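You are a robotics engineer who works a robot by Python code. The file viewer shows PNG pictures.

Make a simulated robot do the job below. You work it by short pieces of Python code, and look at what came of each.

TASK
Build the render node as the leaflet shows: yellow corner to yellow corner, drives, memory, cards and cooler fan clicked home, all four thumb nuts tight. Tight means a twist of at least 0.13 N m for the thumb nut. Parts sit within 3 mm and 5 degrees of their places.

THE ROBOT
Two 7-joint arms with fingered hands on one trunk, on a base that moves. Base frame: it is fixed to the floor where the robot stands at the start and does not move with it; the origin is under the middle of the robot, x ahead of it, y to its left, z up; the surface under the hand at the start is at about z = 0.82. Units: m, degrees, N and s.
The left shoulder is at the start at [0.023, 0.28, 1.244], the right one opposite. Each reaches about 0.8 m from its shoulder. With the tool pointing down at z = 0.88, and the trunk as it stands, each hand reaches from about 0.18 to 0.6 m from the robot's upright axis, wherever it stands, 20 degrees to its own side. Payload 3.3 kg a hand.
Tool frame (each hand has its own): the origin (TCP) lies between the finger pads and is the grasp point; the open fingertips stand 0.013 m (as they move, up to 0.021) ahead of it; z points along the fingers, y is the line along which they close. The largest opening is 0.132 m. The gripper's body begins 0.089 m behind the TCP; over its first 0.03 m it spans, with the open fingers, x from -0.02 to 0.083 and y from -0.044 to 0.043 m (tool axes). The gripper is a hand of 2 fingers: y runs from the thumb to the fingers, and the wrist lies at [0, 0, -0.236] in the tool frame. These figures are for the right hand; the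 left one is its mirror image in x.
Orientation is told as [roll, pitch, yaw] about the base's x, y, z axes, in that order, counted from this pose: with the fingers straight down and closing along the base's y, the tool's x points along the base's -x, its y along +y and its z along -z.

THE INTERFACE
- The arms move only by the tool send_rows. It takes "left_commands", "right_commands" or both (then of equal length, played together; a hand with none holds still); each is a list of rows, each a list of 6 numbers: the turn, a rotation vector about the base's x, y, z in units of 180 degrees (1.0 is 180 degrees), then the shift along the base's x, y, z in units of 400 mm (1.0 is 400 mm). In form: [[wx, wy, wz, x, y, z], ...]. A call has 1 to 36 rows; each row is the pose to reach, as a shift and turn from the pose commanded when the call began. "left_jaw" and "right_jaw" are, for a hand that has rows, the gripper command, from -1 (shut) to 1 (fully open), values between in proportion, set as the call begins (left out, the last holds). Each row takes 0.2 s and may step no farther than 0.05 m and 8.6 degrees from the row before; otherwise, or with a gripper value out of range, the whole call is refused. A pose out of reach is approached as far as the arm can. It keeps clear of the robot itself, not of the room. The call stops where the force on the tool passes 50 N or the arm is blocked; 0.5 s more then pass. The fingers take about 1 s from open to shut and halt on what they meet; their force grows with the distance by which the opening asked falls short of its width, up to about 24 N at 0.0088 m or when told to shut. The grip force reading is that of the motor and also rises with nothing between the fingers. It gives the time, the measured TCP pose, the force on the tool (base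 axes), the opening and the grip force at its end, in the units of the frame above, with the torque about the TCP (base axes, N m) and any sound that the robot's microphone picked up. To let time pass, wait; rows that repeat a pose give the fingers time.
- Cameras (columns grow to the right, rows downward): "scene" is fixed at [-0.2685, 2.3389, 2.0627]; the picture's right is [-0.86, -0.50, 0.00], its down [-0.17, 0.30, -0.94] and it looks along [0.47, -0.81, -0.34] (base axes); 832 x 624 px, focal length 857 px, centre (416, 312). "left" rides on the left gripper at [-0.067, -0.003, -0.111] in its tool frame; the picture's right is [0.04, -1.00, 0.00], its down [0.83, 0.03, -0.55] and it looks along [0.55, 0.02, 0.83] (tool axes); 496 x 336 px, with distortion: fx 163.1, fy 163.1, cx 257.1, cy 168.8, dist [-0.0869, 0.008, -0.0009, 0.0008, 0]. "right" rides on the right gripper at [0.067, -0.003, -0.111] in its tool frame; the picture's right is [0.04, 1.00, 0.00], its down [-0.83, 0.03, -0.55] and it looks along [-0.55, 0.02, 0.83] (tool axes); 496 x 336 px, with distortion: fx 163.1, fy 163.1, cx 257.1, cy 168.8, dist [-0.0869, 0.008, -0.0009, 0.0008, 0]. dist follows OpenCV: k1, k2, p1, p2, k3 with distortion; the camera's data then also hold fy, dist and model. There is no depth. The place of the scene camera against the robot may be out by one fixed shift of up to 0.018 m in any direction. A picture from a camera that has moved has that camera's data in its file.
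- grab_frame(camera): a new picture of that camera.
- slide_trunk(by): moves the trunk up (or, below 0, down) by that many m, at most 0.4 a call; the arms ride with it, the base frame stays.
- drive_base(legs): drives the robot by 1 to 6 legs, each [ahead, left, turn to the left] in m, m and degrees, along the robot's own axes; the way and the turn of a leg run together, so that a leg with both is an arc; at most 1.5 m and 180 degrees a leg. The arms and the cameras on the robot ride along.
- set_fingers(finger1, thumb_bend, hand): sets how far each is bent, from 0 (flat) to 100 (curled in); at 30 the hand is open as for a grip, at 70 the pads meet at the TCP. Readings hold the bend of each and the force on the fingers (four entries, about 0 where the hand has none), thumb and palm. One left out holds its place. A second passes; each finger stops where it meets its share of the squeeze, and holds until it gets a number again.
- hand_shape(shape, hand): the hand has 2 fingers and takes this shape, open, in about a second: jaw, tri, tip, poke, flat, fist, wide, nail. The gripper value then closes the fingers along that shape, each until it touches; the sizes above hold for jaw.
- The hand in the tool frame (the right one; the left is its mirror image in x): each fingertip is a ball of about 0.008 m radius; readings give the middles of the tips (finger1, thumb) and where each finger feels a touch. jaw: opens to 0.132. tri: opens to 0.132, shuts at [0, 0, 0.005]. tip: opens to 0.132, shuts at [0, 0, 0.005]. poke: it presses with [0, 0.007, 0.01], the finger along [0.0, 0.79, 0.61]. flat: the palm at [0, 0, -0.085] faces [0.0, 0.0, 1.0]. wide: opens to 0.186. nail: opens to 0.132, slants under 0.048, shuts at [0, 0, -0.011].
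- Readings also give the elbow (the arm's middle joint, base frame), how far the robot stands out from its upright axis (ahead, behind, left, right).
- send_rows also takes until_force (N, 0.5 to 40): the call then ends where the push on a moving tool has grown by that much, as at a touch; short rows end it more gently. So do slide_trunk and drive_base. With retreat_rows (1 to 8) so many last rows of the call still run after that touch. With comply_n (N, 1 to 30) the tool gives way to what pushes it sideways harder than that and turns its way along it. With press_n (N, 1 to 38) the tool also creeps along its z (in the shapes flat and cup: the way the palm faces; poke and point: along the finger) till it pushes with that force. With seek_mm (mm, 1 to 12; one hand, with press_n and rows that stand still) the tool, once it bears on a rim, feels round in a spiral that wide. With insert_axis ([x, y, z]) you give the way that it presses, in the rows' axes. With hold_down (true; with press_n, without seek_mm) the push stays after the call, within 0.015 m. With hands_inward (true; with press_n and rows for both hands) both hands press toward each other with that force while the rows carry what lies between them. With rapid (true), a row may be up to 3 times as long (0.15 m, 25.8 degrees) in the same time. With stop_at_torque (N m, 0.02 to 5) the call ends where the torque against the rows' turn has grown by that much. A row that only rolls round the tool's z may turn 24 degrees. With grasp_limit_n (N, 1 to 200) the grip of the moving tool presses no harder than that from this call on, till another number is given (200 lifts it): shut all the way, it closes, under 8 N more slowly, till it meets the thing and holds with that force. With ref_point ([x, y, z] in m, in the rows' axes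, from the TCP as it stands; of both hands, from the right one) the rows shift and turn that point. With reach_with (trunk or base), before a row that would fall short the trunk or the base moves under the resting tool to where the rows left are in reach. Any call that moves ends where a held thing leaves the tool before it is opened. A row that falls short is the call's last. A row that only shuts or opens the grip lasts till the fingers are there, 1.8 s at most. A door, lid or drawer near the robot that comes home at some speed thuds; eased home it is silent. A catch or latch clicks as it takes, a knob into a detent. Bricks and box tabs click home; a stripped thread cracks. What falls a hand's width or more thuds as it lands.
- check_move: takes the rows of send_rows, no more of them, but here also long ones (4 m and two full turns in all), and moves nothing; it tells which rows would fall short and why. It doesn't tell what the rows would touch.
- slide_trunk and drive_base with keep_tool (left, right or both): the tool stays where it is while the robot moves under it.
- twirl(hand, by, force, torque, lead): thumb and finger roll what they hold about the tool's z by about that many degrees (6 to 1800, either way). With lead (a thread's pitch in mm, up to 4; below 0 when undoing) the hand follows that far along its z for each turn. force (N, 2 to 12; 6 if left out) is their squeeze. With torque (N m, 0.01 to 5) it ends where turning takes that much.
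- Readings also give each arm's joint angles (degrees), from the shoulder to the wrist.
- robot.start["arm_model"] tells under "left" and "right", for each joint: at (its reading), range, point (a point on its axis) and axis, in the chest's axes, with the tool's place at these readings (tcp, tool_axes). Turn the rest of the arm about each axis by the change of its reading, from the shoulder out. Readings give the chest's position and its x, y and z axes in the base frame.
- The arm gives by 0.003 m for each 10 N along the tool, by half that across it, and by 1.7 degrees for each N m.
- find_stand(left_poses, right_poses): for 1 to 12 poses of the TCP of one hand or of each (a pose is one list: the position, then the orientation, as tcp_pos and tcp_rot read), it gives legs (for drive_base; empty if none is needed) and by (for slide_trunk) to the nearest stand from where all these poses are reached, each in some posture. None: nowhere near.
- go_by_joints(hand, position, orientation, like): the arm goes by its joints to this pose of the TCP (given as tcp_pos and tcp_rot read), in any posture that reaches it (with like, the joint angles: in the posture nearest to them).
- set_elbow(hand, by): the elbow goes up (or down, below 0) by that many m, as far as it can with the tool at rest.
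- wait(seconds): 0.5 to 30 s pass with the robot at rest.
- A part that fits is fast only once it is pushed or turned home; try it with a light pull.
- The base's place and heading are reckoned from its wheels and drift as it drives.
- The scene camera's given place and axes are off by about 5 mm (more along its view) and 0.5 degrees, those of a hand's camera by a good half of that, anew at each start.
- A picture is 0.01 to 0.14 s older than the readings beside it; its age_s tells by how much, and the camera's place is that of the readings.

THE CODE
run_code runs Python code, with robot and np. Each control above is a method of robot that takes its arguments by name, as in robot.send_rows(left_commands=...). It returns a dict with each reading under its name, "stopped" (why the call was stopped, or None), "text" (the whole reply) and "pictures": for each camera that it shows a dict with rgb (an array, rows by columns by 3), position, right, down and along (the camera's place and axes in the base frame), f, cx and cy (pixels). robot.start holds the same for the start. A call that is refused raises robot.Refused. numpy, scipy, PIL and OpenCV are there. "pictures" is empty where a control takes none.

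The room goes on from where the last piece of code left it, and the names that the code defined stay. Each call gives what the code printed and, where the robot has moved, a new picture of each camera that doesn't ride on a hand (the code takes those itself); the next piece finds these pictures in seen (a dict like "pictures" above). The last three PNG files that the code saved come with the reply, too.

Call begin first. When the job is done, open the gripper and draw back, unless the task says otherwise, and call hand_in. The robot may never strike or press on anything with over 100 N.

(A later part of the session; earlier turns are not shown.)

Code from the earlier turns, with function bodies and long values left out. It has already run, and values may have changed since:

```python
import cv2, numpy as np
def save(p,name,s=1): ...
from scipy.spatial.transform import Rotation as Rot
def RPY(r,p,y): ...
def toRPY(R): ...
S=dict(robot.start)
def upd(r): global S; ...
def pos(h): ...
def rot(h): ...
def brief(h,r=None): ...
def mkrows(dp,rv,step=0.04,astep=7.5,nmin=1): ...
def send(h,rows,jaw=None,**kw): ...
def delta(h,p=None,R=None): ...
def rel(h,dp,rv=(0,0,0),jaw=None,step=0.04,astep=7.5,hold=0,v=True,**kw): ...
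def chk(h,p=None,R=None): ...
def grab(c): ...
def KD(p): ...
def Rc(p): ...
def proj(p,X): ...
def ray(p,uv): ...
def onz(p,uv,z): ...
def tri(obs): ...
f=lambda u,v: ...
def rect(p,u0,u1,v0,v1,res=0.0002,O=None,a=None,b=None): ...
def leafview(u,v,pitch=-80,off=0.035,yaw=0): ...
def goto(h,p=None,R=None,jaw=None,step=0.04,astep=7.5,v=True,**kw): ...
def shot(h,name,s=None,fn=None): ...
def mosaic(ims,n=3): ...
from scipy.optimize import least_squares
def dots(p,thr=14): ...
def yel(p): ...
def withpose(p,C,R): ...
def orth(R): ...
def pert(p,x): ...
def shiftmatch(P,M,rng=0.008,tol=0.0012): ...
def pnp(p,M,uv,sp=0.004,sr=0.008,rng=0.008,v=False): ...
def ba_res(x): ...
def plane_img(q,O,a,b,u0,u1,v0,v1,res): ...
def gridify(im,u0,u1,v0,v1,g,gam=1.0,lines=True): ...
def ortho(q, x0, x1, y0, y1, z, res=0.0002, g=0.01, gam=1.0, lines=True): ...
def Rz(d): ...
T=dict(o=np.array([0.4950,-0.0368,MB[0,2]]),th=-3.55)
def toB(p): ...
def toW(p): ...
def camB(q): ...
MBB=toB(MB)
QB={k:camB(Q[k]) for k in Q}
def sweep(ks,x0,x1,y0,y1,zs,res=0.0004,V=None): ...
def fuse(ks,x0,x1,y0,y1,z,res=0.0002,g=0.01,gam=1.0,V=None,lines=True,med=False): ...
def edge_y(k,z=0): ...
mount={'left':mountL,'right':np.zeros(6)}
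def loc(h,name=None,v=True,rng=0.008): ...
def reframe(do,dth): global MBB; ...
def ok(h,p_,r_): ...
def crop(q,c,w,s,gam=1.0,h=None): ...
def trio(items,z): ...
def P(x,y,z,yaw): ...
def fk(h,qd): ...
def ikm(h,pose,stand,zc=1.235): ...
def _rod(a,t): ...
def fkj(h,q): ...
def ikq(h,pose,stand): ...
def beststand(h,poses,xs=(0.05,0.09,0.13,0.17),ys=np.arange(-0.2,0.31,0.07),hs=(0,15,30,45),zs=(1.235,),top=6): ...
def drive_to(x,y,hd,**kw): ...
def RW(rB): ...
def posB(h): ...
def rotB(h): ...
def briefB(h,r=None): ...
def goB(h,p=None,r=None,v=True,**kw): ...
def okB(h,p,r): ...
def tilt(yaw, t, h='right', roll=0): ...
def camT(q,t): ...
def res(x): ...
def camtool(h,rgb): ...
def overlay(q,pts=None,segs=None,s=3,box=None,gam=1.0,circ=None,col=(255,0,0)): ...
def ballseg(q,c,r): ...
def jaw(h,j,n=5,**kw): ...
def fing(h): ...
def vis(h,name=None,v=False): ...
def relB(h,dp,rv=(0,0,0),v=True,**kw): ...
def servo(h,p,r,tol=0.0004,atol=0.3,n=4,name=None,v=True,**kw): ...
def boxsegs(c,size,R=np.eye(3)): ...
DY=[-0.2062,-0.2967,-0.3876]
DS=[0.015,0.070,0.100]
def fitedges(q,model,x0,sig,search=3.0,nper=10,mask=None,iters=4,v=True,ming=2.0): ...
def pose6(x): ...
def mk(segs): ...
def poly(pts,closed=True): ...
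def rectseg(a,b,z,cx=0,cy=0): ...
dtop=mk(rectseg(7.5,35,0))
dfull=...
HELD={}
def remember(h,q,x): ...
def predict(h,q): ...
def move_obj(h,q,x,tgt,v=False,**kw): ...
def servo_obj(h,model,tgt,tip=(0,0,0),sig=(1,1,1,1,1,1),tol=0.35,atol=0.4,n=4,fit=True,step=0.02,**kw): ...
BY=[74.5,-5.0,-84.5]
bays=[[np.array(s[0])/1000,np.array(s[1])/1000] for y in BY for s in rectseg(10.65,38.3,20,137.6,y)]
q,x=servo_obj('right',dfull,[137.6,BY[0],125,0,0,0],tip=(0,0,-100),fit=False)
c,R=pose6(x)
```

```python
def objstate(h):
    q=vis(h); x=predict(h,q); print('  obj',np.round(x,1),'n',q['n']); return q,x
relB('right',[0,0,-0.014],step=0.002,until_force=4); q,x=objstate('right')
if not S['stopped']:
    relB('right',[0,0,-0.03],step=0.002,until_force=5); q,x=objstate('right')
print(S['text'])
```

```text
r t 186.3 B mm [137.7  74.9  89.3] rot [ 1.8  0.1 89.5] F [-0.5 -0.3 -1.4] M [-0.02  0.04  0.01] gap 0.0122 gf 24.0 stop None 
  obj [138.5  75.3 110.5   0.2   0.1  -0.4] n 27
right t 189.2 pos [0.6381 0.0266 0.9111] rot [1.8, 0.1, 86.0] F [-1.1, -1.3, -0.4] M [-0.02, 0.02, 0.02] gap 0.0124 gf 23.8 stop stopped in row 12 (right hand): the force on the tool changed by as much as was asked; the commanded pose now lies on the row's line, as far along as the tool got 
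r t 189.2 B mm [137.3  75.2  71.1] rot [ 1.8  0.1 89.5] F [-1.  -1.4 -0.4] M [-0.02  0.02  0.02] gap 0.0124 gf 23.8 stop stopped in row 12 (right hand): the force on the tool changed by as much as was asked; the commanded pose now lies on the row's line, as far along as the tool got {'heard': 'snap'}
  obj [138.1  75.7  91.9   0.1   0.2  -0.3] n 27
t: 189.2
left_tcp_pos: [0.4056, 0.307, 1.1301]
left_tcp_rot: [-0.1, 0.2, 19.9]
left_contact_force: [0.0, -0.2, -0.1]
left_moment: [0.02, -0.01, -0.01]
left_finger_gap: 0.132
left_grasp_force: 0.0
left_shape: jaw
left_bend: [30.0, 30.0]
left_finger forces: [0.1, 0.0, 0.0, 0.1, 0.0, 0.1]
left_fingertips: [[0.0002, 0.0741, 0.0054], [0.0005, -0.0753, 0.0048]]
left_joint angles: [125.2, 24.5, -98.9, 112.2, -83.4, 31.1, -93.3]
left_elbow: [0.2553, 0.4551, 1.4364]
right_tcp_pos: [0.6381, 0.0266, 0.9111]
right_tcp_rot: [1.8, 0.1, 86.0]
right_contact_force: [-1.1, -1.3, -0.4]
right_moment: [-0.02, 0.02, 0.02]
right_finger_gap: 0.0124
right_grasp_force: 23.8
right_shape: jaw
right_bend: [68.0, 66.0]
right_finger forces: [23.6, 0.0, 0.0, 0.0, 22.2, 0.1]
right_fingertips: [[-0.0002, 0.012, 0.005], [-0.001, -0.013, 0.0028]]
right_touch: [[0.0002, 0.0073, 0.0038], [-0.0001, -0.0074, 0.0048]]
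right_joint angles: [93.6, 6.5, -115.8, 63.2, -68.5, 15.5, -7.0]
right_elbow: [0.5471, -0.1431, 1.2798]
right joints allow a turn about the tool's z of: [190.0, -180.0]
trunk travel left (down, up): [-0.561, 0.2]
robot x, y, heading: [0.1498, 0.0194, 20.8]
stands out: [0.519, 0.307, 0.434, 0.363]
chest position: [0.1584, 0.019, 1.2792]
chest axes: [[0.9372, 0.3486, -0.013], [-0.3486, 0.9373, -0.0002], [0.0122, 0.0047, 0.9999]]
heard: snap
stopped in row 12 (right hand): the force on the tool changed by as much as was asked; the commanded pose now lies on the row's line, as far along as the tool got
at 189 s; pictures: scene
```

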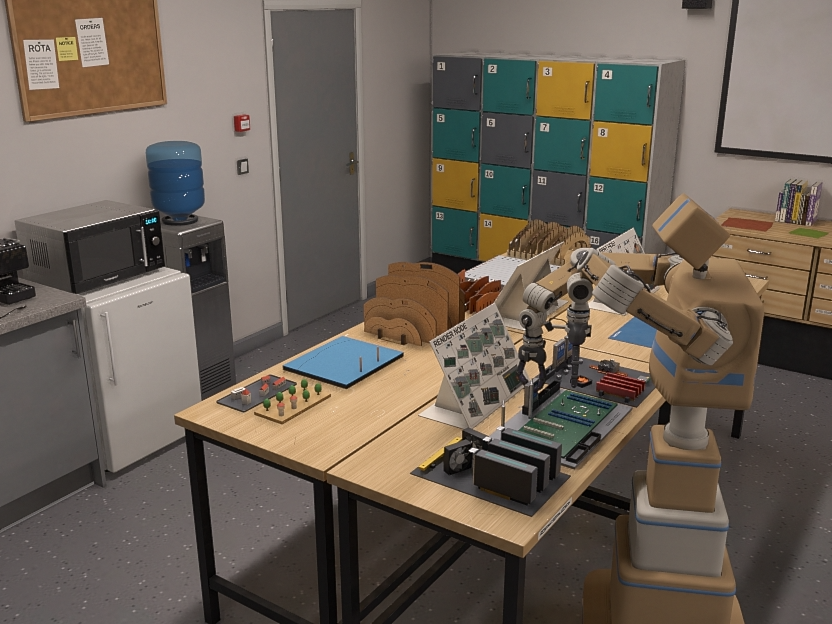

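```python
def meanF(h,n=3):
    r=send(h,[[0]*6]*n); return np.round(Rz(-T['th'])@np.array(r[h+'_mean force']),2)
_briefB=briefB
def briefB(h,r=None):
    r=r or S
    print(h[0],'t',r['t'],'B',np.round(posB(h)*1000,1),np.round(toRPY(rotB(h)),1),'F',np.round(Rz(-T['th'])@r[h+'_contact_force'],1),'M',np.round(Rz(-T['th'])@r[h+'_moment'],2),'gap',r[h+'_finger_gap'],'gf',r[h+'_grasp_force'],('STOP '+r['stopped'][:110]) if r['stopped'] else '','HEARD '+str(r['heard']) if 'heard' in r else '')
def brief(h,r=None): pass
def upd(r):
    global S
    if 'left_tcp_pos' in r: S=r
    if r.get('heard'): print('   *** heard:',r['heard'],'at',r.get('t'))
    return r
relB('right',[0,0,-0.008],step=0.001,until_force=15); print(meanF('right')); q,x=objstate('right')
relB('right',[0,0,0.003],step=0.001); print(meanF('right')); q,x=objstate('right')
for i in range(4):
    F=meanF('right')
    if F[2]<-3.5: break
    relB('right',[0,0,0.001],step=0.001,v=False); print(meanF('right')); q,x=objstate('right')
```

```text
r t 191.4 B [137.5  75.3  70.9] [ 1.9  0.1 89.5] F [-2.7 -2.5  1.1] M [-0.    0.02 -0.01] gap 0.0125 gf 24.2 STOP stopped in row 8 (right hand): the force on the tool changed by as much as was asked; the commanded pose now l 
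[-2.27 -2.18  1.67]
  obj [138.3  75.7  91.6   0.2   0.3  -0.3] n 26
r t 192.8 B [137.5  75.2  71.6] [ 1.9  0.1 89.5] F [-2.6 -1.7 -6.4] M [-0.    0.05  0.03] gap 0.0117 gf 23.9  
[-2.33 -1.57 -6.45]
  obj [138.1  75.5  92.7   0.2   0.3  -0.4] n 28
at 194 s; pictures: scene
```

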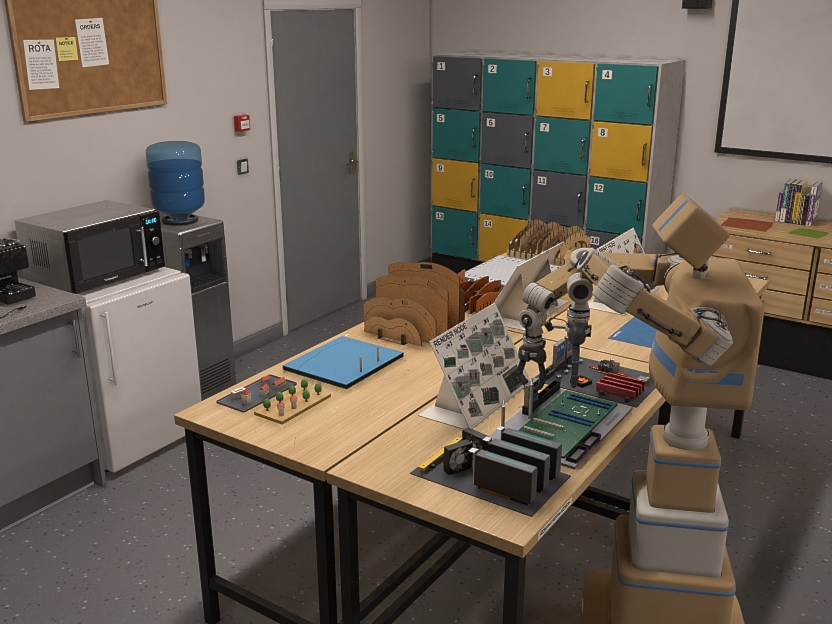

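```python
relB('right',[-0.0004,-0.0004,-0.002],step=0.001,v=False); print(meanF('right'))
jaw('right',-0.4,n=2); relB('right',[0,0,0.06],step=0.015)
q=vis('right',v=True); x=fitedges(q,dtop,[137.6,74.5,92,0,0,0],[2,2,2,1,1,2])
def pick_drive(y):
    goB('right',[0.2151,y,0.135],[0,0,90],v=False)
    goB('right',[0.2151,y,0.112],[0,0,90],step=0.012)
    q=vis('right'); x=fitedges(q,dtop,[215.1,y*1000,83,0,0,0],[3,3,1,0.3,0.3,2],search=4)
    assert abs(x[0]-215.1)<4 and abs(x[1]-y*1000)<4
    move_tool('right',q,[x[0]/1000,x[1]/1000,x[2]/1000-0.021],[0,0,90+x[5]],step=0.012,until_force=4)
    assert not S['stopped']
    q=vis('right'); x=fitedges(q,dtop,x,[3,3,1,0.3,0.3,2]); d=x[:3]-q['tp']*1000; print('offset',d)
    if np.abs(d[:2]).max()>0.8: relB('right',[d[0]/1000,d[1]/1000,0],hold=1)
    jaw('right',-1,n=3); fing('right')
    relB('right',[0,0,0.02],step=0.005,v=False); relB('right',[0,0,0.04],step=0.015); print(meanF('right'))
    return d
def move_tool(h,q,p,r,v=True,**kw):
    R=RPY(*r) if np.size(r)==3 else r
    return relB(h,np.array(p)-q['tp'],Rot.from_matrix(R@q['tR'].T).as_rotvec(degrees=True),v=v,**kw)
def drive_over(by):
    goB('right',[0.19,-0.07,0.125],[0,0,90],step=0.025)
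    q=vis('right',v=True)
    x=fitedges(q,dfull,list(q['tp']*1000+[0,0,21])+[0,-1,0],[3,3,2,2,2,2],nper=16,search=4); remember('right',q,x)
    c,R=pose6(x); a=overlay(q,segs=boxsegs(c+R@[0,0,-0.05],DS,R),s=5,box=(180,60,150,170),gam=0.8)
    move_obj('right',q,x,[137.6,by-6,137,0,0,0],v=True,step=0.02)
    q,x=servo_obj('right',dfull,[137.6,by,125,0,0,0],tip=(0,0,-100),fit=False,step=0.006)
    c,R=pose6(x)
    save(np.hstack([a,overlay(q,segs=boxsegs(c+R@[0,0,-0.05],DS,R)+bays,s=5,box=(180,60,150,170),gam=0.6)]),'b.png')
pick_drive(DY[1]); drive_over(BY[1])
```

```text
[ 2.23  1.6  -2.71]
r t 198.4 B [137.4  73.8 131.6] [ 1.8  0.  89.6] F [-0.3 -0.2  0.8] M [-0.01 -0.02 -0.03] gap 0.0411 gf 0.2  
pnp n 23 / 29 rms 0.146 dC mm [-0.63 -0.29  1.69] drot [-0.12 -0.1  -0.12]
fit n 38 / 40 rms px 0.27 x [137.61  75.49  92.15   1.91  -0.03  -1.41] sd [0.11 0.41 1.2  1.11 0.96 0.29]
r t 202.4 B [ 214.3 -296.3  112.9] [-0.1  0.  90.1] F [ 0.1 -1.5  0. ] M [-0.    0.01 -0.01] gap 0.0411 gf 0.0  
fit n 40 / 40 rms px 0.11 x [ 214.36 -295.36   84.04    0.04   -0.03   -0.08] sd [0.07 0.18 0.43 0.29 0.3  0.2 ]
r t 204.8 B [ 215.1 -293.1   62.5] [ 0.2 -0.1 89.6] F [-0.3 -0.4 -0.4] M [ 0.02  0.01 -0.03] gap 0.0411 gf 0.0  
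fit n 40 / 40 rms px 0.24 x [ 212.86 -293.55   83.78    0.78   -0.05   -0.1 ] sd [0.08 0.27 0.5  0.46 0.29 0.19]
offset [-0.0417 -1.5097 20.5574]
r t 205.3 B [ 215.  -293.7   62.8] [ 0.1 -0.1 89.6] F [ 0.  -0.5  0.4] M [-0.    0.01 -0.01] gap 0.0411 gf 0.0  
207.7 jaw gap 0.0134 gf 23.6 tips [[0.1, 12.7, 4.2], [-0.8, -11.9, 2.6]] bend [67.0, 67.0] ff [20.8, 0.0, 0.0, 0.1, 20.6, 0.1] {'right_touch': [[0.0, 0.008, 0.004], [-0.0003, -0.0072, 0.0024]]}
r t 209.7 B [ 215.1 -293.5  123.5] [-0.1 -0.1 89.6] F [ 0.   0.  -0.8] M [-0.01  0.01 -0.01] gap 0.0134 gf 24.0  
[ 0.18 -0.28 -2.13]
r t 212.9 B [188.6 -68.8 123.7] [-0.   0.1 89.7] F [ 0.   0.  -1.4] M [0.   0.   0.02] gap 0.0133 gf 24.1  
pnp n 15 / 18 rms 0.116 dC mm [ 0.15 -0.4   2.08] drot [-0.05 -0.07  0.07]
fit n 105 / 112 rms px 0.21 x [186.32 -70.85 146.72   0.59  -0.94  -0.16] sd [0.05 0.06 0.11 0.05 0.1  0.12]
r t 214.2 B [138.5  -8.3 115.6] [ 1.   0.7 90.2] F [-1.1 -0.3 -1.4] M [ 0.   -0.03 -0.03] gap 0.0133 gf 23.8  
 n 17 tip err [  0.21   4.91 -12.84] ang [-0.08  0.23 -0.43] inhand [  1.2   1.4 -22.2]
 n 20 tip err [-2.28  1.46  0.87] ang [-0.15  0.01  0.02] inhand [  1.2   1.4 -22.2]
 n 24 tip err [ 0.42  0.37 -0.63] ang [ 0.24 -0.05  0.05] inhand [  1.2   1.4 -22.2]
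 n 24 tip err [ 0.19  0.55 -0.45] ang [ 0.18 -0.06  0.04] inhand [  1.2   1.4 -22.2]
 n 22 tip err [-0.68  0.84  0.55] ang [ 0.22 -0.12  0.07] inhand [  1.2   1.4 -22.2]
at 218 s; pictures: scene, b.png
```

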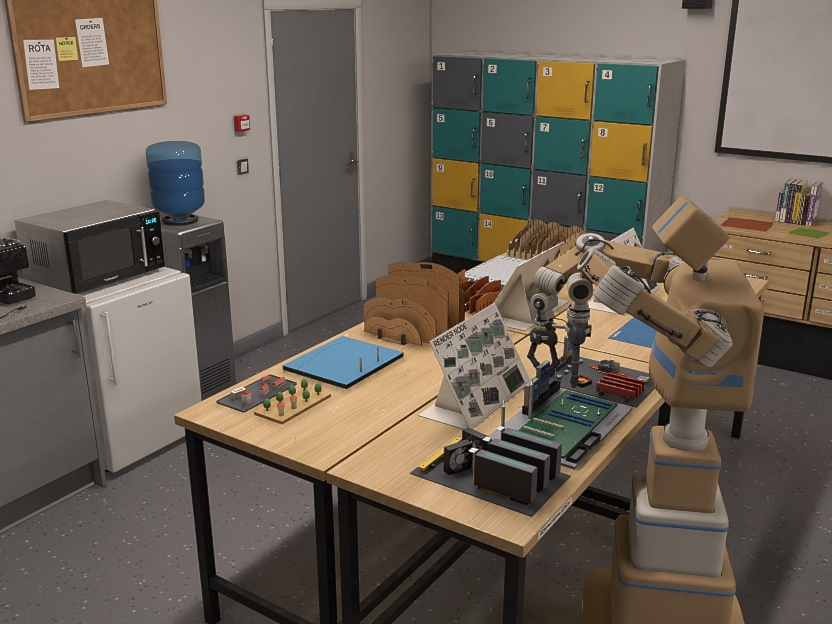

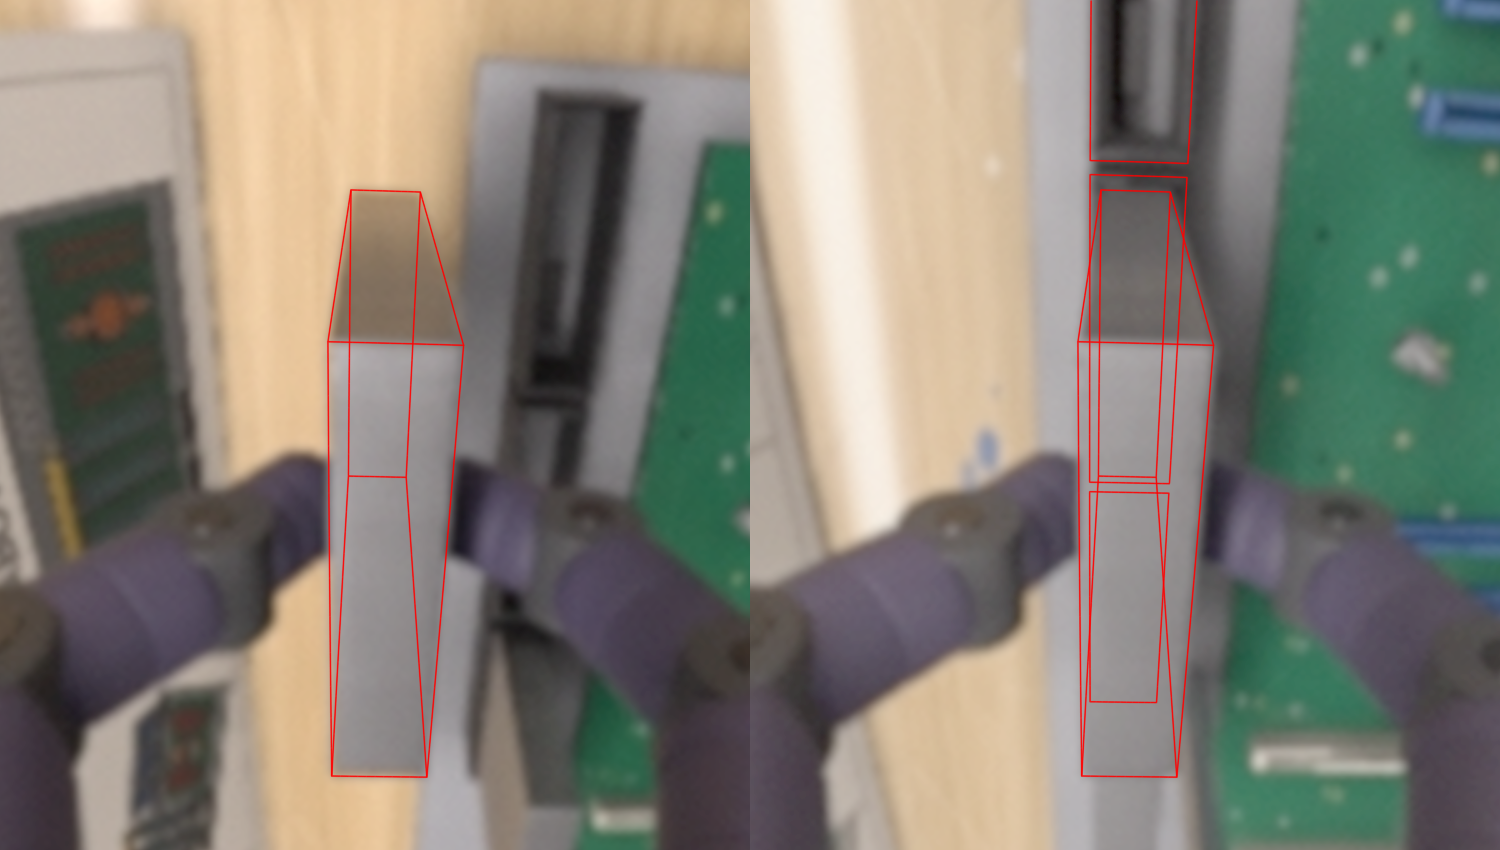

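```python
def push_home(h,d=0.008,F=15):
    relB(h,[0,0,-d],step=0.001,until_force=F)
def pulltest(h,Fp=4.0,maxn=6):
    n=0
    for i in range(maxn):
        relB(h,[0,0,0.001],step=0.001,v=False,hold=1); n+=1; F=meanF(h); print('  pull',n,F)
        if F[2]<-Fp: break
    relB(h,[0,0,-0.001*min(n,2)],step=0.001,v=False); return F[2]<-Fp
def drive_in():
    relB('right',[0,0,-0.014],step=0.002,until_force=4); q,x=objstate('right')
    if S['stopped']: return False
    relB('right',[0,0,-0.03],step=0.002,until_force=5); q,x=objstate('right')
    if x[2]>98: return False
    push_home('right'); q,x=objstate('right')
    return pulltest('right',5)
r=drive_in(); print(r)
```

```text
r t 219.4 B [137.2  -4.5  88.7] [ 0.9  0.6 89.6] F [-0.7  0.6 -1.8] M [-0.03  0.02 -0.05] gap 0.0133 gf 23.9  
  obj [137.1  -4.6 110.9   0.1  -0.2  -0. ] n 25
   *** heard: snap at 222.4
r t 222.4 B [138.2  -3.4  69.7] [ 0.7  0.6 89.7] F [ 1.5  1.8 -0.1] M [-0.02  0.01  0.02] gap 0.0137 gf 23.6 STOP stopped in row 12 (right hand): the force on the tool changed by as much as was asked; the commanded pose now  HEARD snap
  obj [137.4  -4.8  92.5   0.1  -0.3  -0. ] n 25
r t 224.6 B [138.3  -3.3  69.3] [ 0.9  0.7 89.6] F [1.  0.8 1.2] M [0.02 0.03 0.02] gap 0.014 gf 23.6 STOP stopped in row 8 (right hand): the force on the tool changed by as much as was asked; the commanded pose now l 
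  obj [137.5  -4.8  92.2   0.1  -0.3  -0. ] n 26
  pull 1 [ 1.31  2.12 -1.26]
  pull 2 [-0.76  0.94 -1.76]
  pull 3 [ 0.61  1.85 -4.52]
  pull 4 [ 1.02  2.54 -7.25]
True
at 230 s; pictures: scene
```

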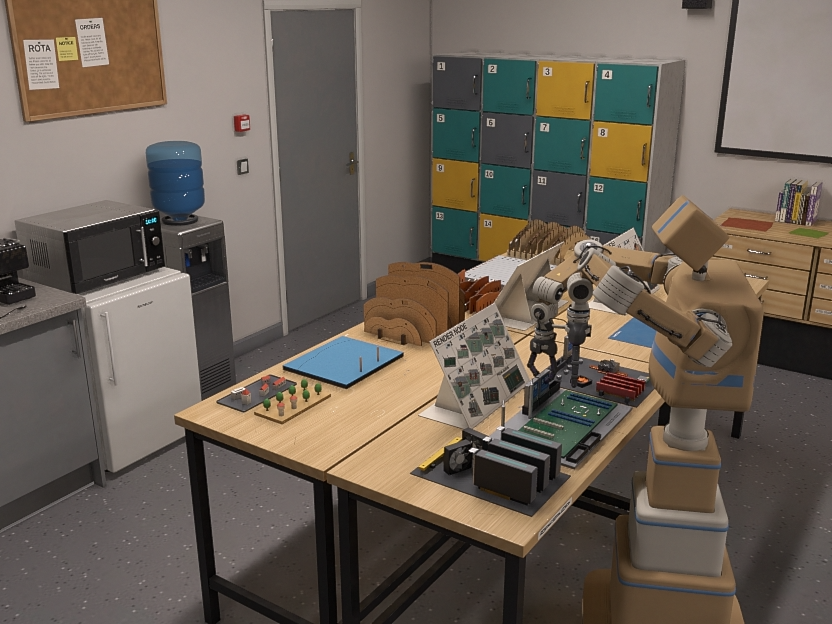

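```python
jaw('right',-0.4,n=2); relB('right',[0,0,0.06],step=0.015)
def drive_over(by):
    goB('right',[0.19,-0.095,0.125],[0,0,90],step=0.025)
    q=vis('right',v=True)
    x=fitedges(q,dfull,list(q['tp']*1000+[0,0,21])+[0,-1,0],[3,3,2,2,2,2],nper=16,search=4); remember('right',q,x)
    c,R=pose6(x); a=overlay(q,segs=boxsegs(c+R@[0,0,-0.05],DS,R),s=5,box=(180,60,150,170),gam=0.8)
    move_obj('right',q,x,[137.6,by-6,137,0,0,0],v=True,step=0.02)
    q,x=servo_obj('right',dfull,[137.6,by,125,0,0,0],tip=(0,0,-100),fit=False,step=0.006,tol=0.6)
    c,R=pose6(x)
    save(np.hstack([a,overlay(q,segs=boxsegs(c+R@[0,0,-0.05],DS,R)+bays,s=5,box=(180,60,150,170),gam=0.6)]),'b.png')
pick_drive(DY[2]); drive_over(BY[2])
```

```text
r t 233.3 B [137.8  -4.2 131.1] [ 0.9  0.7 89.7] F [0.2 0.2 0.5] M [-0.01 -0.03 -0.01] gap 0.0406 gf 0.1  
r t 237.5 B [ 215.1 -387.5  110.8] [ 0.5  0.1 89.7] F [-0.7 -0.4  0.5] M [ 0.   -0.04  0.01] gap 0.0406 gf 0.0  
fit n 40 / 40 rms px 0.11 x [ 214.32 -384.26   82.75   -0.02   -0.04    0.01] sd [0.07 0.18 0.42 0.27 0.3  0.18]
r t 240.0 B [ 214.1 -384.4   60.6] [-0.3  0.  90.2] F [ 0.5 -0.6 -0.2] M [ 0.02 -0.01  0.02] gap 0.0406 gf 0.1  
fit n 40 / 40 rms px 0.23 x [ 214.53 -383.36   82.54    1.25   -0.01   -0.35] sd [0.06 0.3  0.52 0.48 0.3  0.17]
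offset [ 0.1576  1.1558 21.1589]
r t 240.7 B [ 214.  -384.    60.7] [-0.4  0.  90.2] F [-0.4 -0.6 -0.4] M [0.   0.   0.02] gap 0.0406 gf 0.1  
243.3 jaw gap 0.0122 gf 23.9 tips [[-0.7, 14.0, 4.2], [0.6, -10.8, 3.6]] bend [67.0, 68.0] ff [21.5, 0.1, 0.0, 0.0, 21.3, 0.1] {'right_touch': [[0.0008, 0.0094, 0.0042], [-0.0002, -0.004, 0.0043]]}
r t 246.2 B [ 214.7 -383.   124.2] [-0.4  0.  90.2] F [-0.3  0.5 -2.5] M [-0.01 -0.03 -0.02] gap 0.0122 gf 24.4  
[ 0.42 -0.09 -1.88]
r t 250.3 B [189.5 -97.9 123.5] [-0.1 -0.4 90.3] F [-0.2 -0.9 -1.8] M [ 0.02  0.02 -0.01] gap 0.0121 gf 24.1  
pnp n 7 / 10 rms 0.087 dC mm [-0.26 -0.65  0.63] drot [-0.   -0.02  0.04]
fit n 109 / 112 rms px 0.24 x [186.71 -99.2  146.19   0.71  -1.49  -0.23] sd [0.05 0.07 0.12 0.05 0.1  0.12]
r t 251.4 B [140.4 -89.4 114.9] [ 1.3  0.7 90.2] F [-0.3 -0.4 -1.7] M [ 0.01  0.   -0.02] gap 0.0121 gf 23.6  
 n 7 tip err [ -1.27   5.62 -13.1 ] ang [0.29 0.21 0.14] inhand [  0.3   2.8 -23.7]
 n 11 tip err [-0.76 -1.53  0.72] ang [-0.07 -0.22  0.13] inhand [  0.3   2.8 -23.7]
 n 10 tip err [-0.58 -0.22  0.46] ang [-0.12 -0.16  0.13] inhand [  0.3   2.8 -23.7]
at 253 s; pictures: scene, b.png
```

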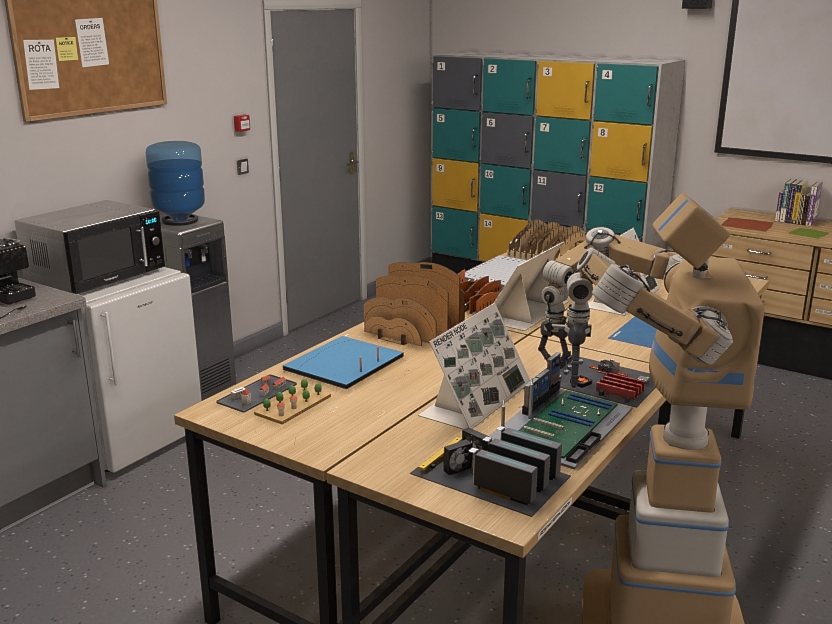

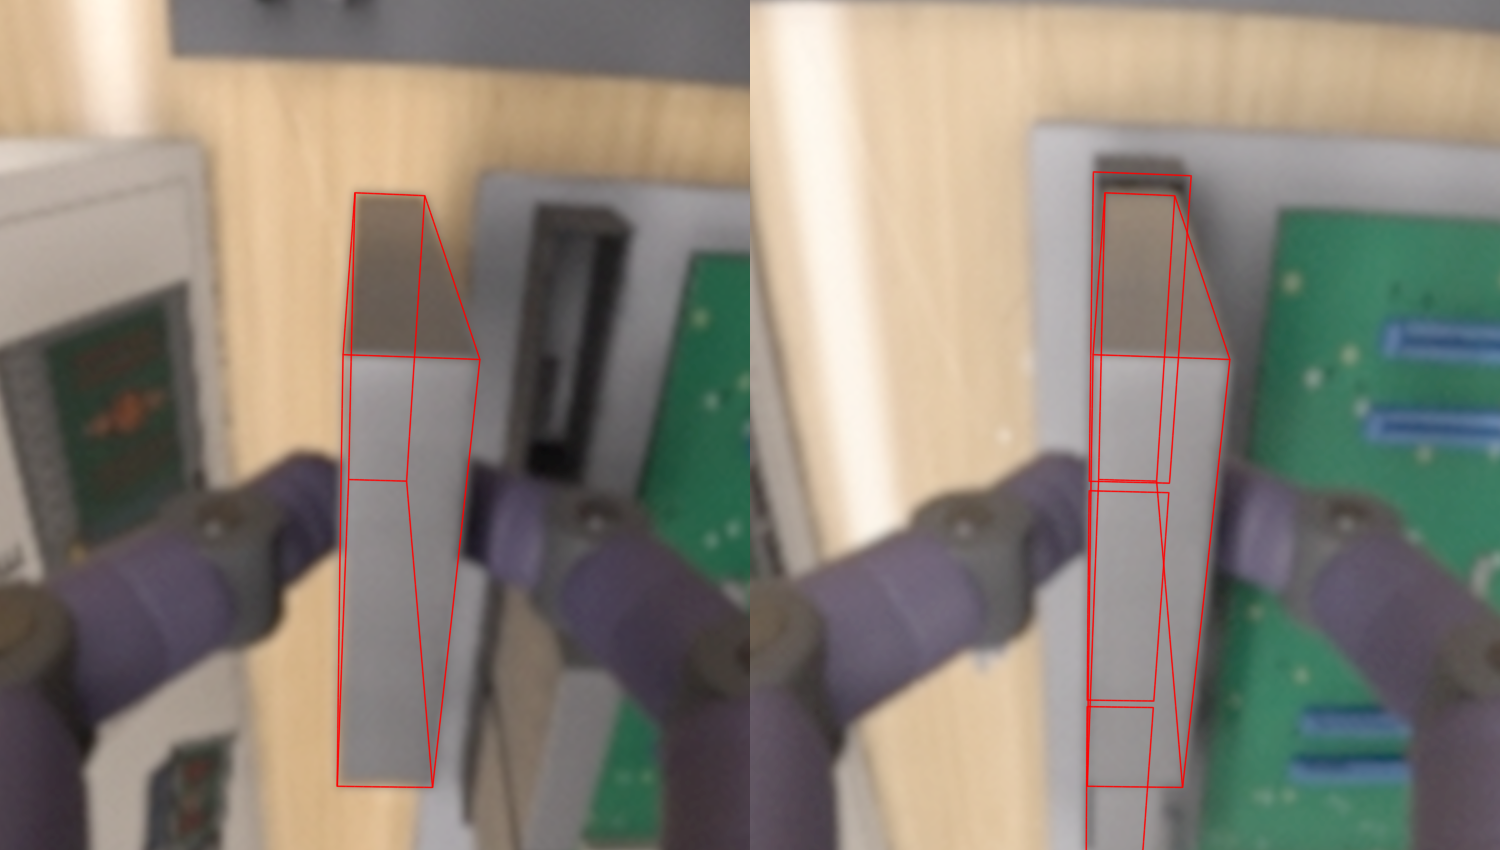

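```python
r=drive_in(); print(r)
if r:
    jaw('right',-0.4,n=2); relB('right',[0,0,0.06],step=0.015)
    goB('right',[0.03,-0.12,0.14],[0,0,90])
    q=vis('right',v=True); save(overlay(q,segs=sum([boxsegs([0.1376,y/1000,0.042],DS) for y in BY],[]),s=3),'a.png')
for nm,poses in dict(cpu=[P(-0.077,-0.342,0.0,90),P(-0.077,-0.342,0.07,90),P(0,0,0.0,0),P(0,0,0.07,0)],
   cpu2=[P(-0.077,-0.342,0.0,180),P(-0.077,-0.342,0.07,180),P(0,0,0.0,90),P(0,0,0.07,90)],
   allr=[P(-0.077,-0.342,0.0,90),P(-0.077,-0.342,0.06,90),P(0,0,0.0,0),P(0.057,-0.355,0.08,0),P(0.17,-0.38,-0.01,0),P(0.062,0,0.02,0),P(-0.062,0,0.06,0),P(-0.04,-0.2,0.08,0),P(0,0.082,0.02,0)]).items():
    print(nm); beststand('right',poses,zs=(1.2,1.28),hs=(0,10,20,30),top=4)
```

```text
r t 254.6 B [139.6 -84.1  87.4] [ 1.7  0.2 90.1] F [ 0.1  0.8 -1. ] M [ 0.   -0.01 -0.01] gap 0.0121 gf 24.2  
  obj [137.7 -85.  110.9   0.2   0.2  -0.2] n 10
   *** heard: snap at 257.6
r t 257.6 B [139.2 -84.3  68.6] [ 1.7  0.2 90.1] F [ 0.1 -1.6 -0.6] M [ 0.01 -0.02 -0.02] gap 0.0123 gf 24.0 STOP stopped in row 12 (right hand): the force on the tool changed by as much as was asked; the commanded pose now  HEARD snap
  obj [137.5 -84.3  91.5   0.1   0.2  -0.1] n 11
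r t 259.8 B [139.1 -84.2  68.3] [ 1.7  0.2 90.1] F [ 0.  -2.   1.3] M [-0.02 -0.02 -0.03] gap 0.0125 gf 23.3 STOP stopped in row 8 (right hand): the force on the tool changed by as much as was asked; the commanded pose now l 
  obj [137.6 -84.4  91.5   0.2   0.2  -0.1] n 12
  pull 1 [ 1.74  0.28 -0.75]
  pull 2 [-0.78  1.47 -1.65]
  pull 3 [-1.53  2.23 -3.75]
  pull 4 [-0.99  2.38 -6.3 ]
True
r t 267.8 B [139.9 -85.3 128.8] [ 1.7  0.4 90.1] F [ 0.2  0.2 -0.3] M [-0.03 -0.02 -0.04] gap 0.0418 gf 0.1  
r t 268.9 B [  31.4 -118.6  143. ] [-0.2 -0.3 90.2] F [-0.6 -0.4  0.1] M [-0.03 -0.03  0.  ] gap 0.0418 gf 0.1  
pnp n 7 / 11 rms 0.108 dC mm [ 0.62  0.54 -0.29] drot [-0.   -0.02  0.02]
cpu
17.6 (0.05, 0.22, 0, 1.28) [27, 18, 25, 23]
17.6 (0.05, 0.15, 0, 1.28) [26, 18, 24, 23]
16.6 (0.09, 0.08, 0, 1.28) [25, 17, 18, 20]
16.2 (0.09, 0.29, 0, 1.28) [16, 17, 25, 22]
cpu2
16.6 (0.09, 0.08, 0, 1.28) [26, 17, 18, 20]
15.2 (0.05, 0.01, 10, 1.28) [25, 15, 17, 19]
14.2 (0.13, 0.08, 0, 1.28) [26, 14, 21, 22]
13.7 (0.05, 0.15, 0, 1.28) [14, 14, 24, 23]
allr
9.5 (0.09, 0.01, 20, 1.28) [20, 10, 25, 11, 18, 24, 24, 10, 18]
5.5 (0.05, -0.06, 30, 1.28) [15, 5, 25, 8, 28, 24, 24, 10, 18]
5.0 (0.13, 0.01, 10, 1.28) [20, 10, 20, 16, 18, 19, 18, 11, 5]
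4.0 (0.05, 0.01, 30, 1.28) [22, 14, 25, 4, 15, 24, 23, 9, 25]
at 269 s; pictures: scene, a.png
```

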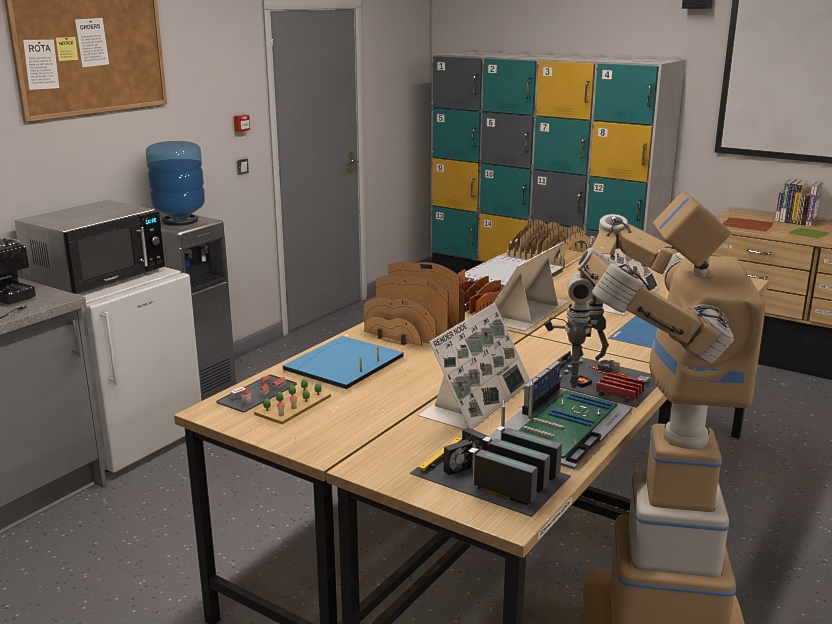

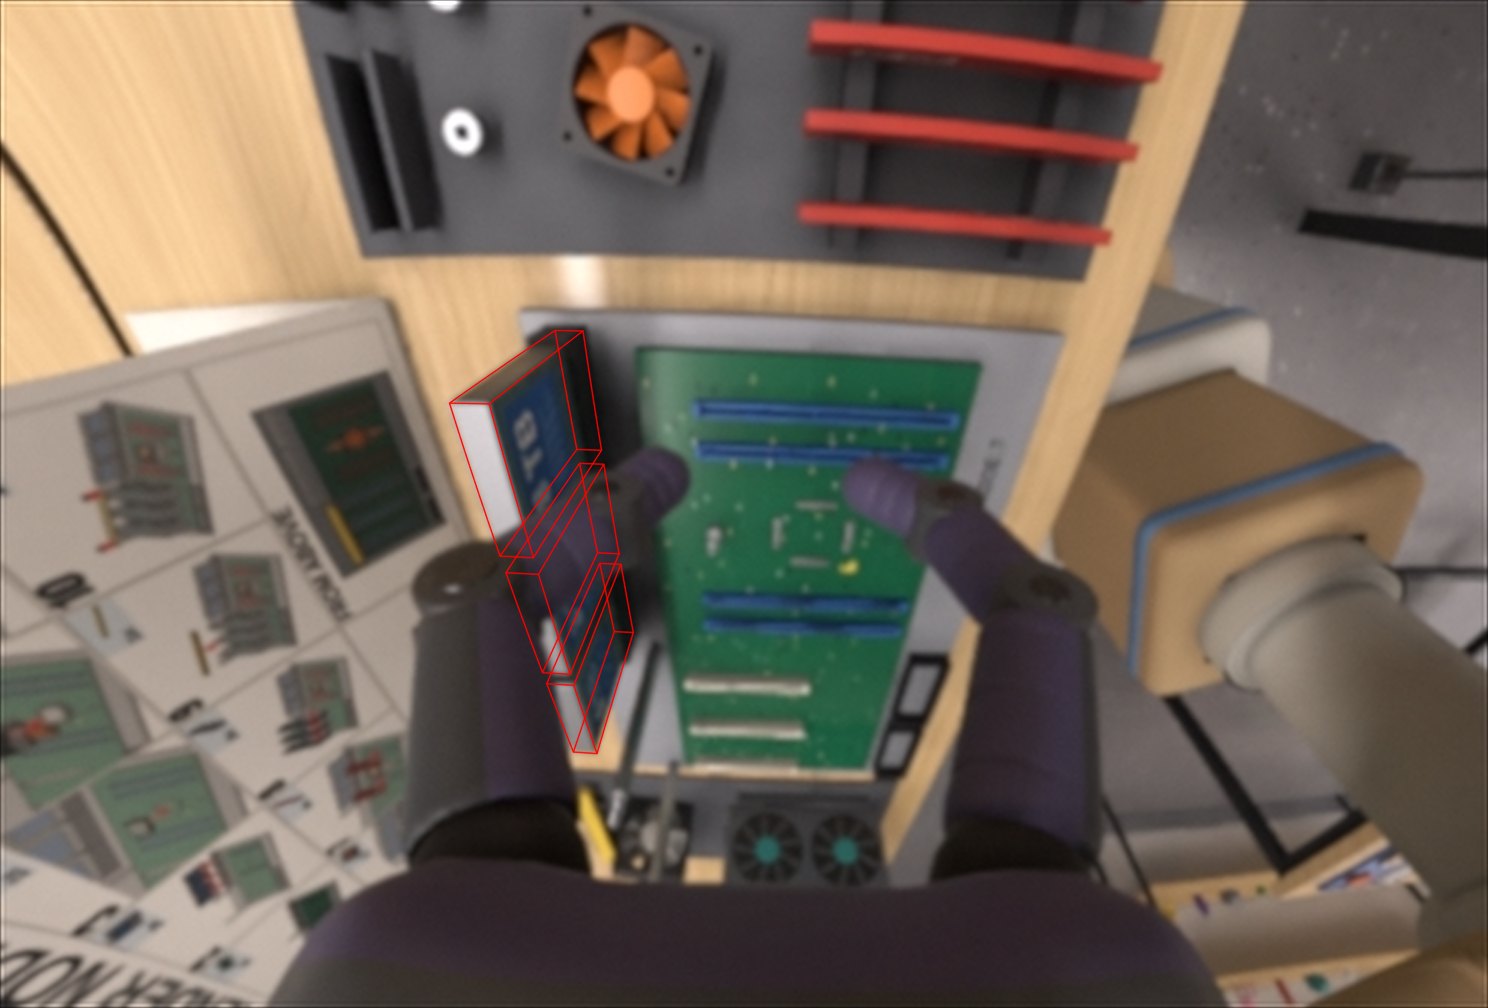

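```python
def reloc(h,views,rng=0.015):
    data=[]
    for p_,r_ in views:
        goB(h,p_,r_,v=False); p=pert(shot(h,'_'),mount[h]); uv=dots(p,14 if h=='left' else 8)
        q,i,okk=pnp(camB(p),MBB,uv,sp=0.01,sr=0.02,rng=rng,v=True)
        if okk.sum()>=8: data.append((p,i[okk],uv[okk]))
    def res(x):
        e=x[4:].reshape(-1,6); out=[[(x[2]-T['o'][2])/0.001]]
        for j,(p,i,uv) in enumerate(data):
            out+=[((proj(camT(pert(p,e[j]),x[:4]),MBB[i])-uv)/0.2).ravel(),e[j,:3]/0.0007,e[j,3:]/0.002]
        return np.concatenate(out)
    x=least_squares(res,np.r_[T['o'],T['th'],np.zeros(6*len(data))],loss='soft_l1',x_scale='jac').x
    print('T change',np.round((x[:3]-T['o'])*1000,1),round(x[3]-T['th'],2)); T['o']=x[:3].copy(); T['th']=x[3]
goB('right',[0.05,-0.1,0.16],[0,0,90],v=False)
drive_to(0.10,0.03,14)
reloc('right',[([0.0,0.0,0.11],tilt(90,5)),([0.0,0.03,0.07],tilt(90,8)),([0.01,0.0,0.06],tilt(45,8)),([0.02,-0.02,0.06],tilt(0,5))])
goB('right',[-0.03,-0.2,0.11],[0,0,45],v=False)
goB('right',[-0.06,-0.34,0.09],[0,0,0]); vis('right','c1')
goB('right',[-0.077,-0.342,0.04],[0,0,90]); vis('right','c2')
save(QB['c1'],'a.png',3); save(QB['c2'],'b.png',3)
```

```text
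drive None [0.1045, 0.0291, 13.9] [0.1073, 0.0301, 1.2858]
pnp n 22 / 22 rms 0.143 dC mm [1.63 0.38 0.7 ] drot [-0.01  0.24  0.03]
pnp n 31 / 33 rms 0.146 dC mm [-0.61 -0.16  0.06] drot [-0.05  0.07 -0.08]
pnp n 23 / 26 rms 0.102 dC mm [-0.88  0.07  0.12] drot [-0.08  0.01 -0.12]
pnp n 32 / 36 rms 0.109 dC mm [0.11 0.01 0.81] drot [-0.   -0.16 -0.04]
T change [ 0.2 -0.1 -0.4] -0.07
r t 282.2 B [ -58.  -340.1   91.1] [0.  0.4 0.1] F [0.5 0.1 0.9] M [-0.01  0.03  0.01] gap 0.0418 gf 0.0  
r t 285.0 B [ -75.7 -340.7   39. ] [ 0.2 -0.1 89.8] F [-0.4 -0.4  0.2] M [ 0.   -0.01  0.  ] gap 0.0418 gf 0.1
at 285 s; pictures: scene, a.png, b.png
```

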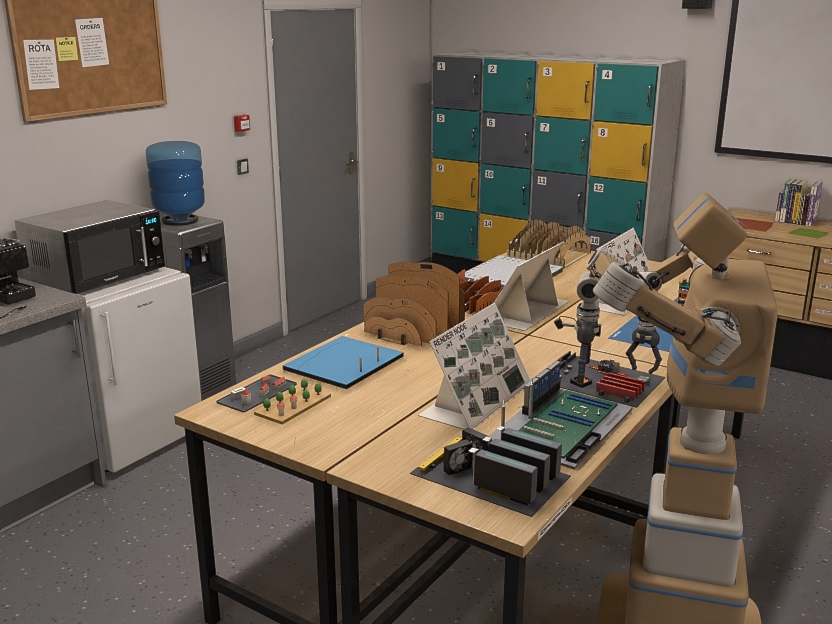

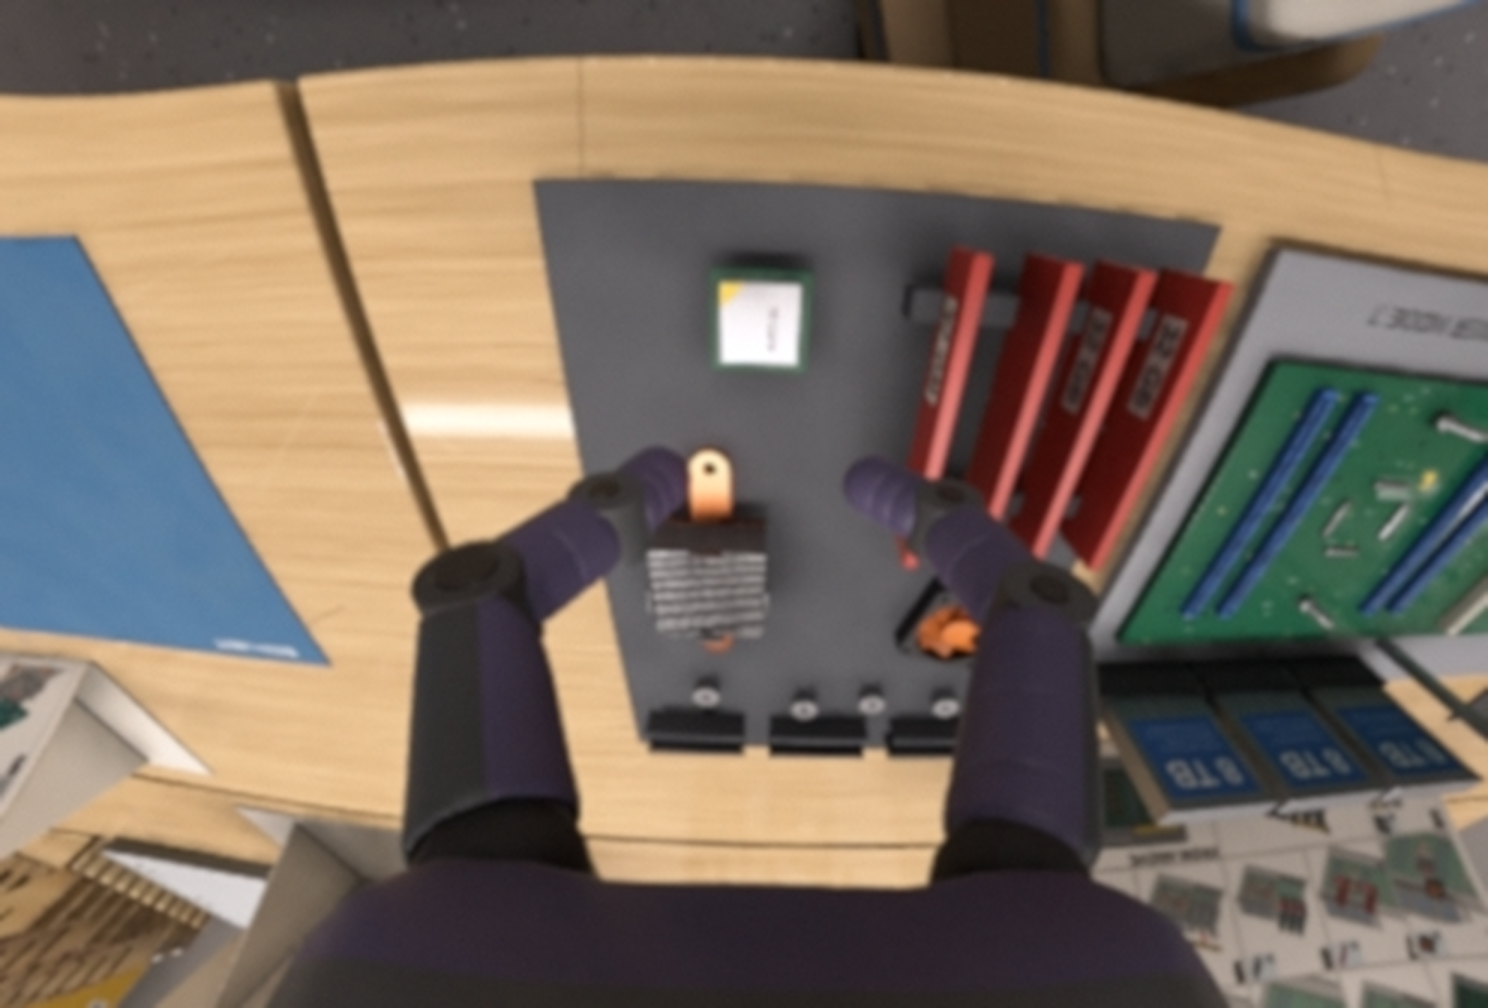

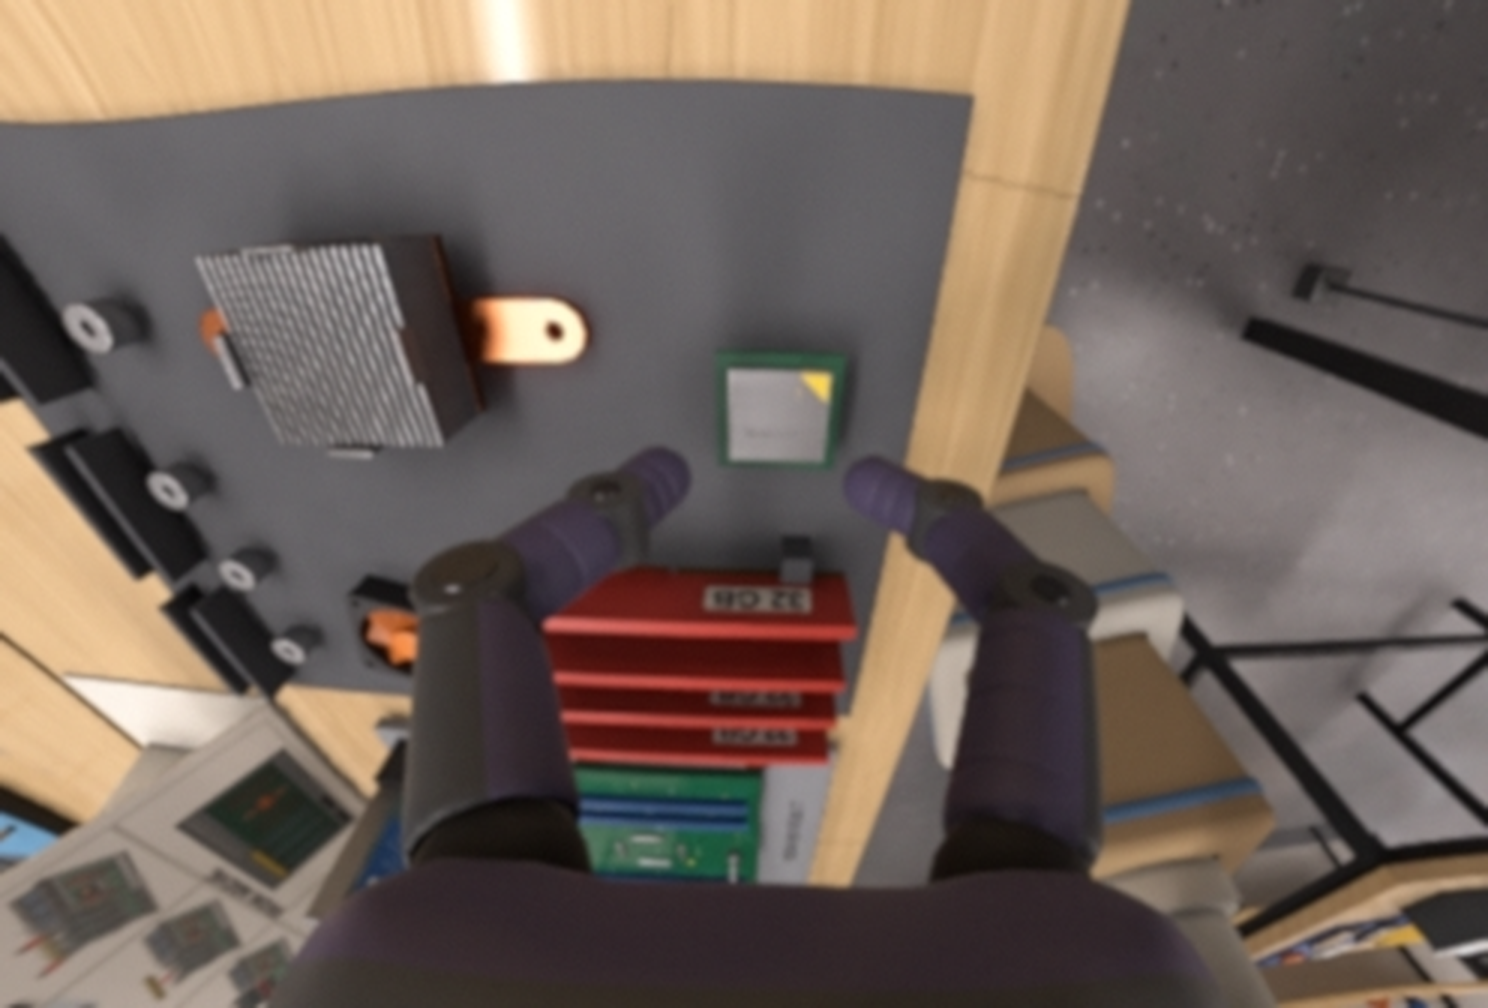

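```python
if okB('right',[-0.077,-0.385,0.012],tilt(90,-35)):
    goB('right',[-0.077,-0.385,0.03],tilt(90,-35)); goB('right',[-0.077,-0.385,0.008],tilt(90,-35),until_force=3); vis('right','c3')
    goB('right',[-0.077,-0.36,0.04],[0,0,90])
ims=[]
for k in ['c3','c2','m5','m4','m3','t4','b1','b2','m2']:
    if k in QB:
        c=proj(QB[k],[-0.077,-0.342,-0.002])[0]; ims.append(crop(QB[k],c,60,8,gam=0.7))
save(mosaic(ims,3),'a.png')
```

```text
r t 286.5 B [ -79.1 -386.2   31.9] [ -0.1 -35.1  90.4] F [-0.1 -0.4  0.2] M [-0.04  0.02  0.05] gap 0.0418 gf 0.0  
r t 287.8 B [ -77.3 -383.6    8.2] [ -0.  -35.2  89.5] F [-0.5 -0.8  0.3] M [-0.    0.03  0.02] gap 0.0418 gf 0.2  
r t 289.3 B [ -75.  -360.4   41.4] [ 0.1  0.3 90.3] F [-0.3 -0.2  0.3] M [-0.01  0.01 -0.02] gap 0.0418 gf 0.0
at 289 s; pictures: scene, a.png
```

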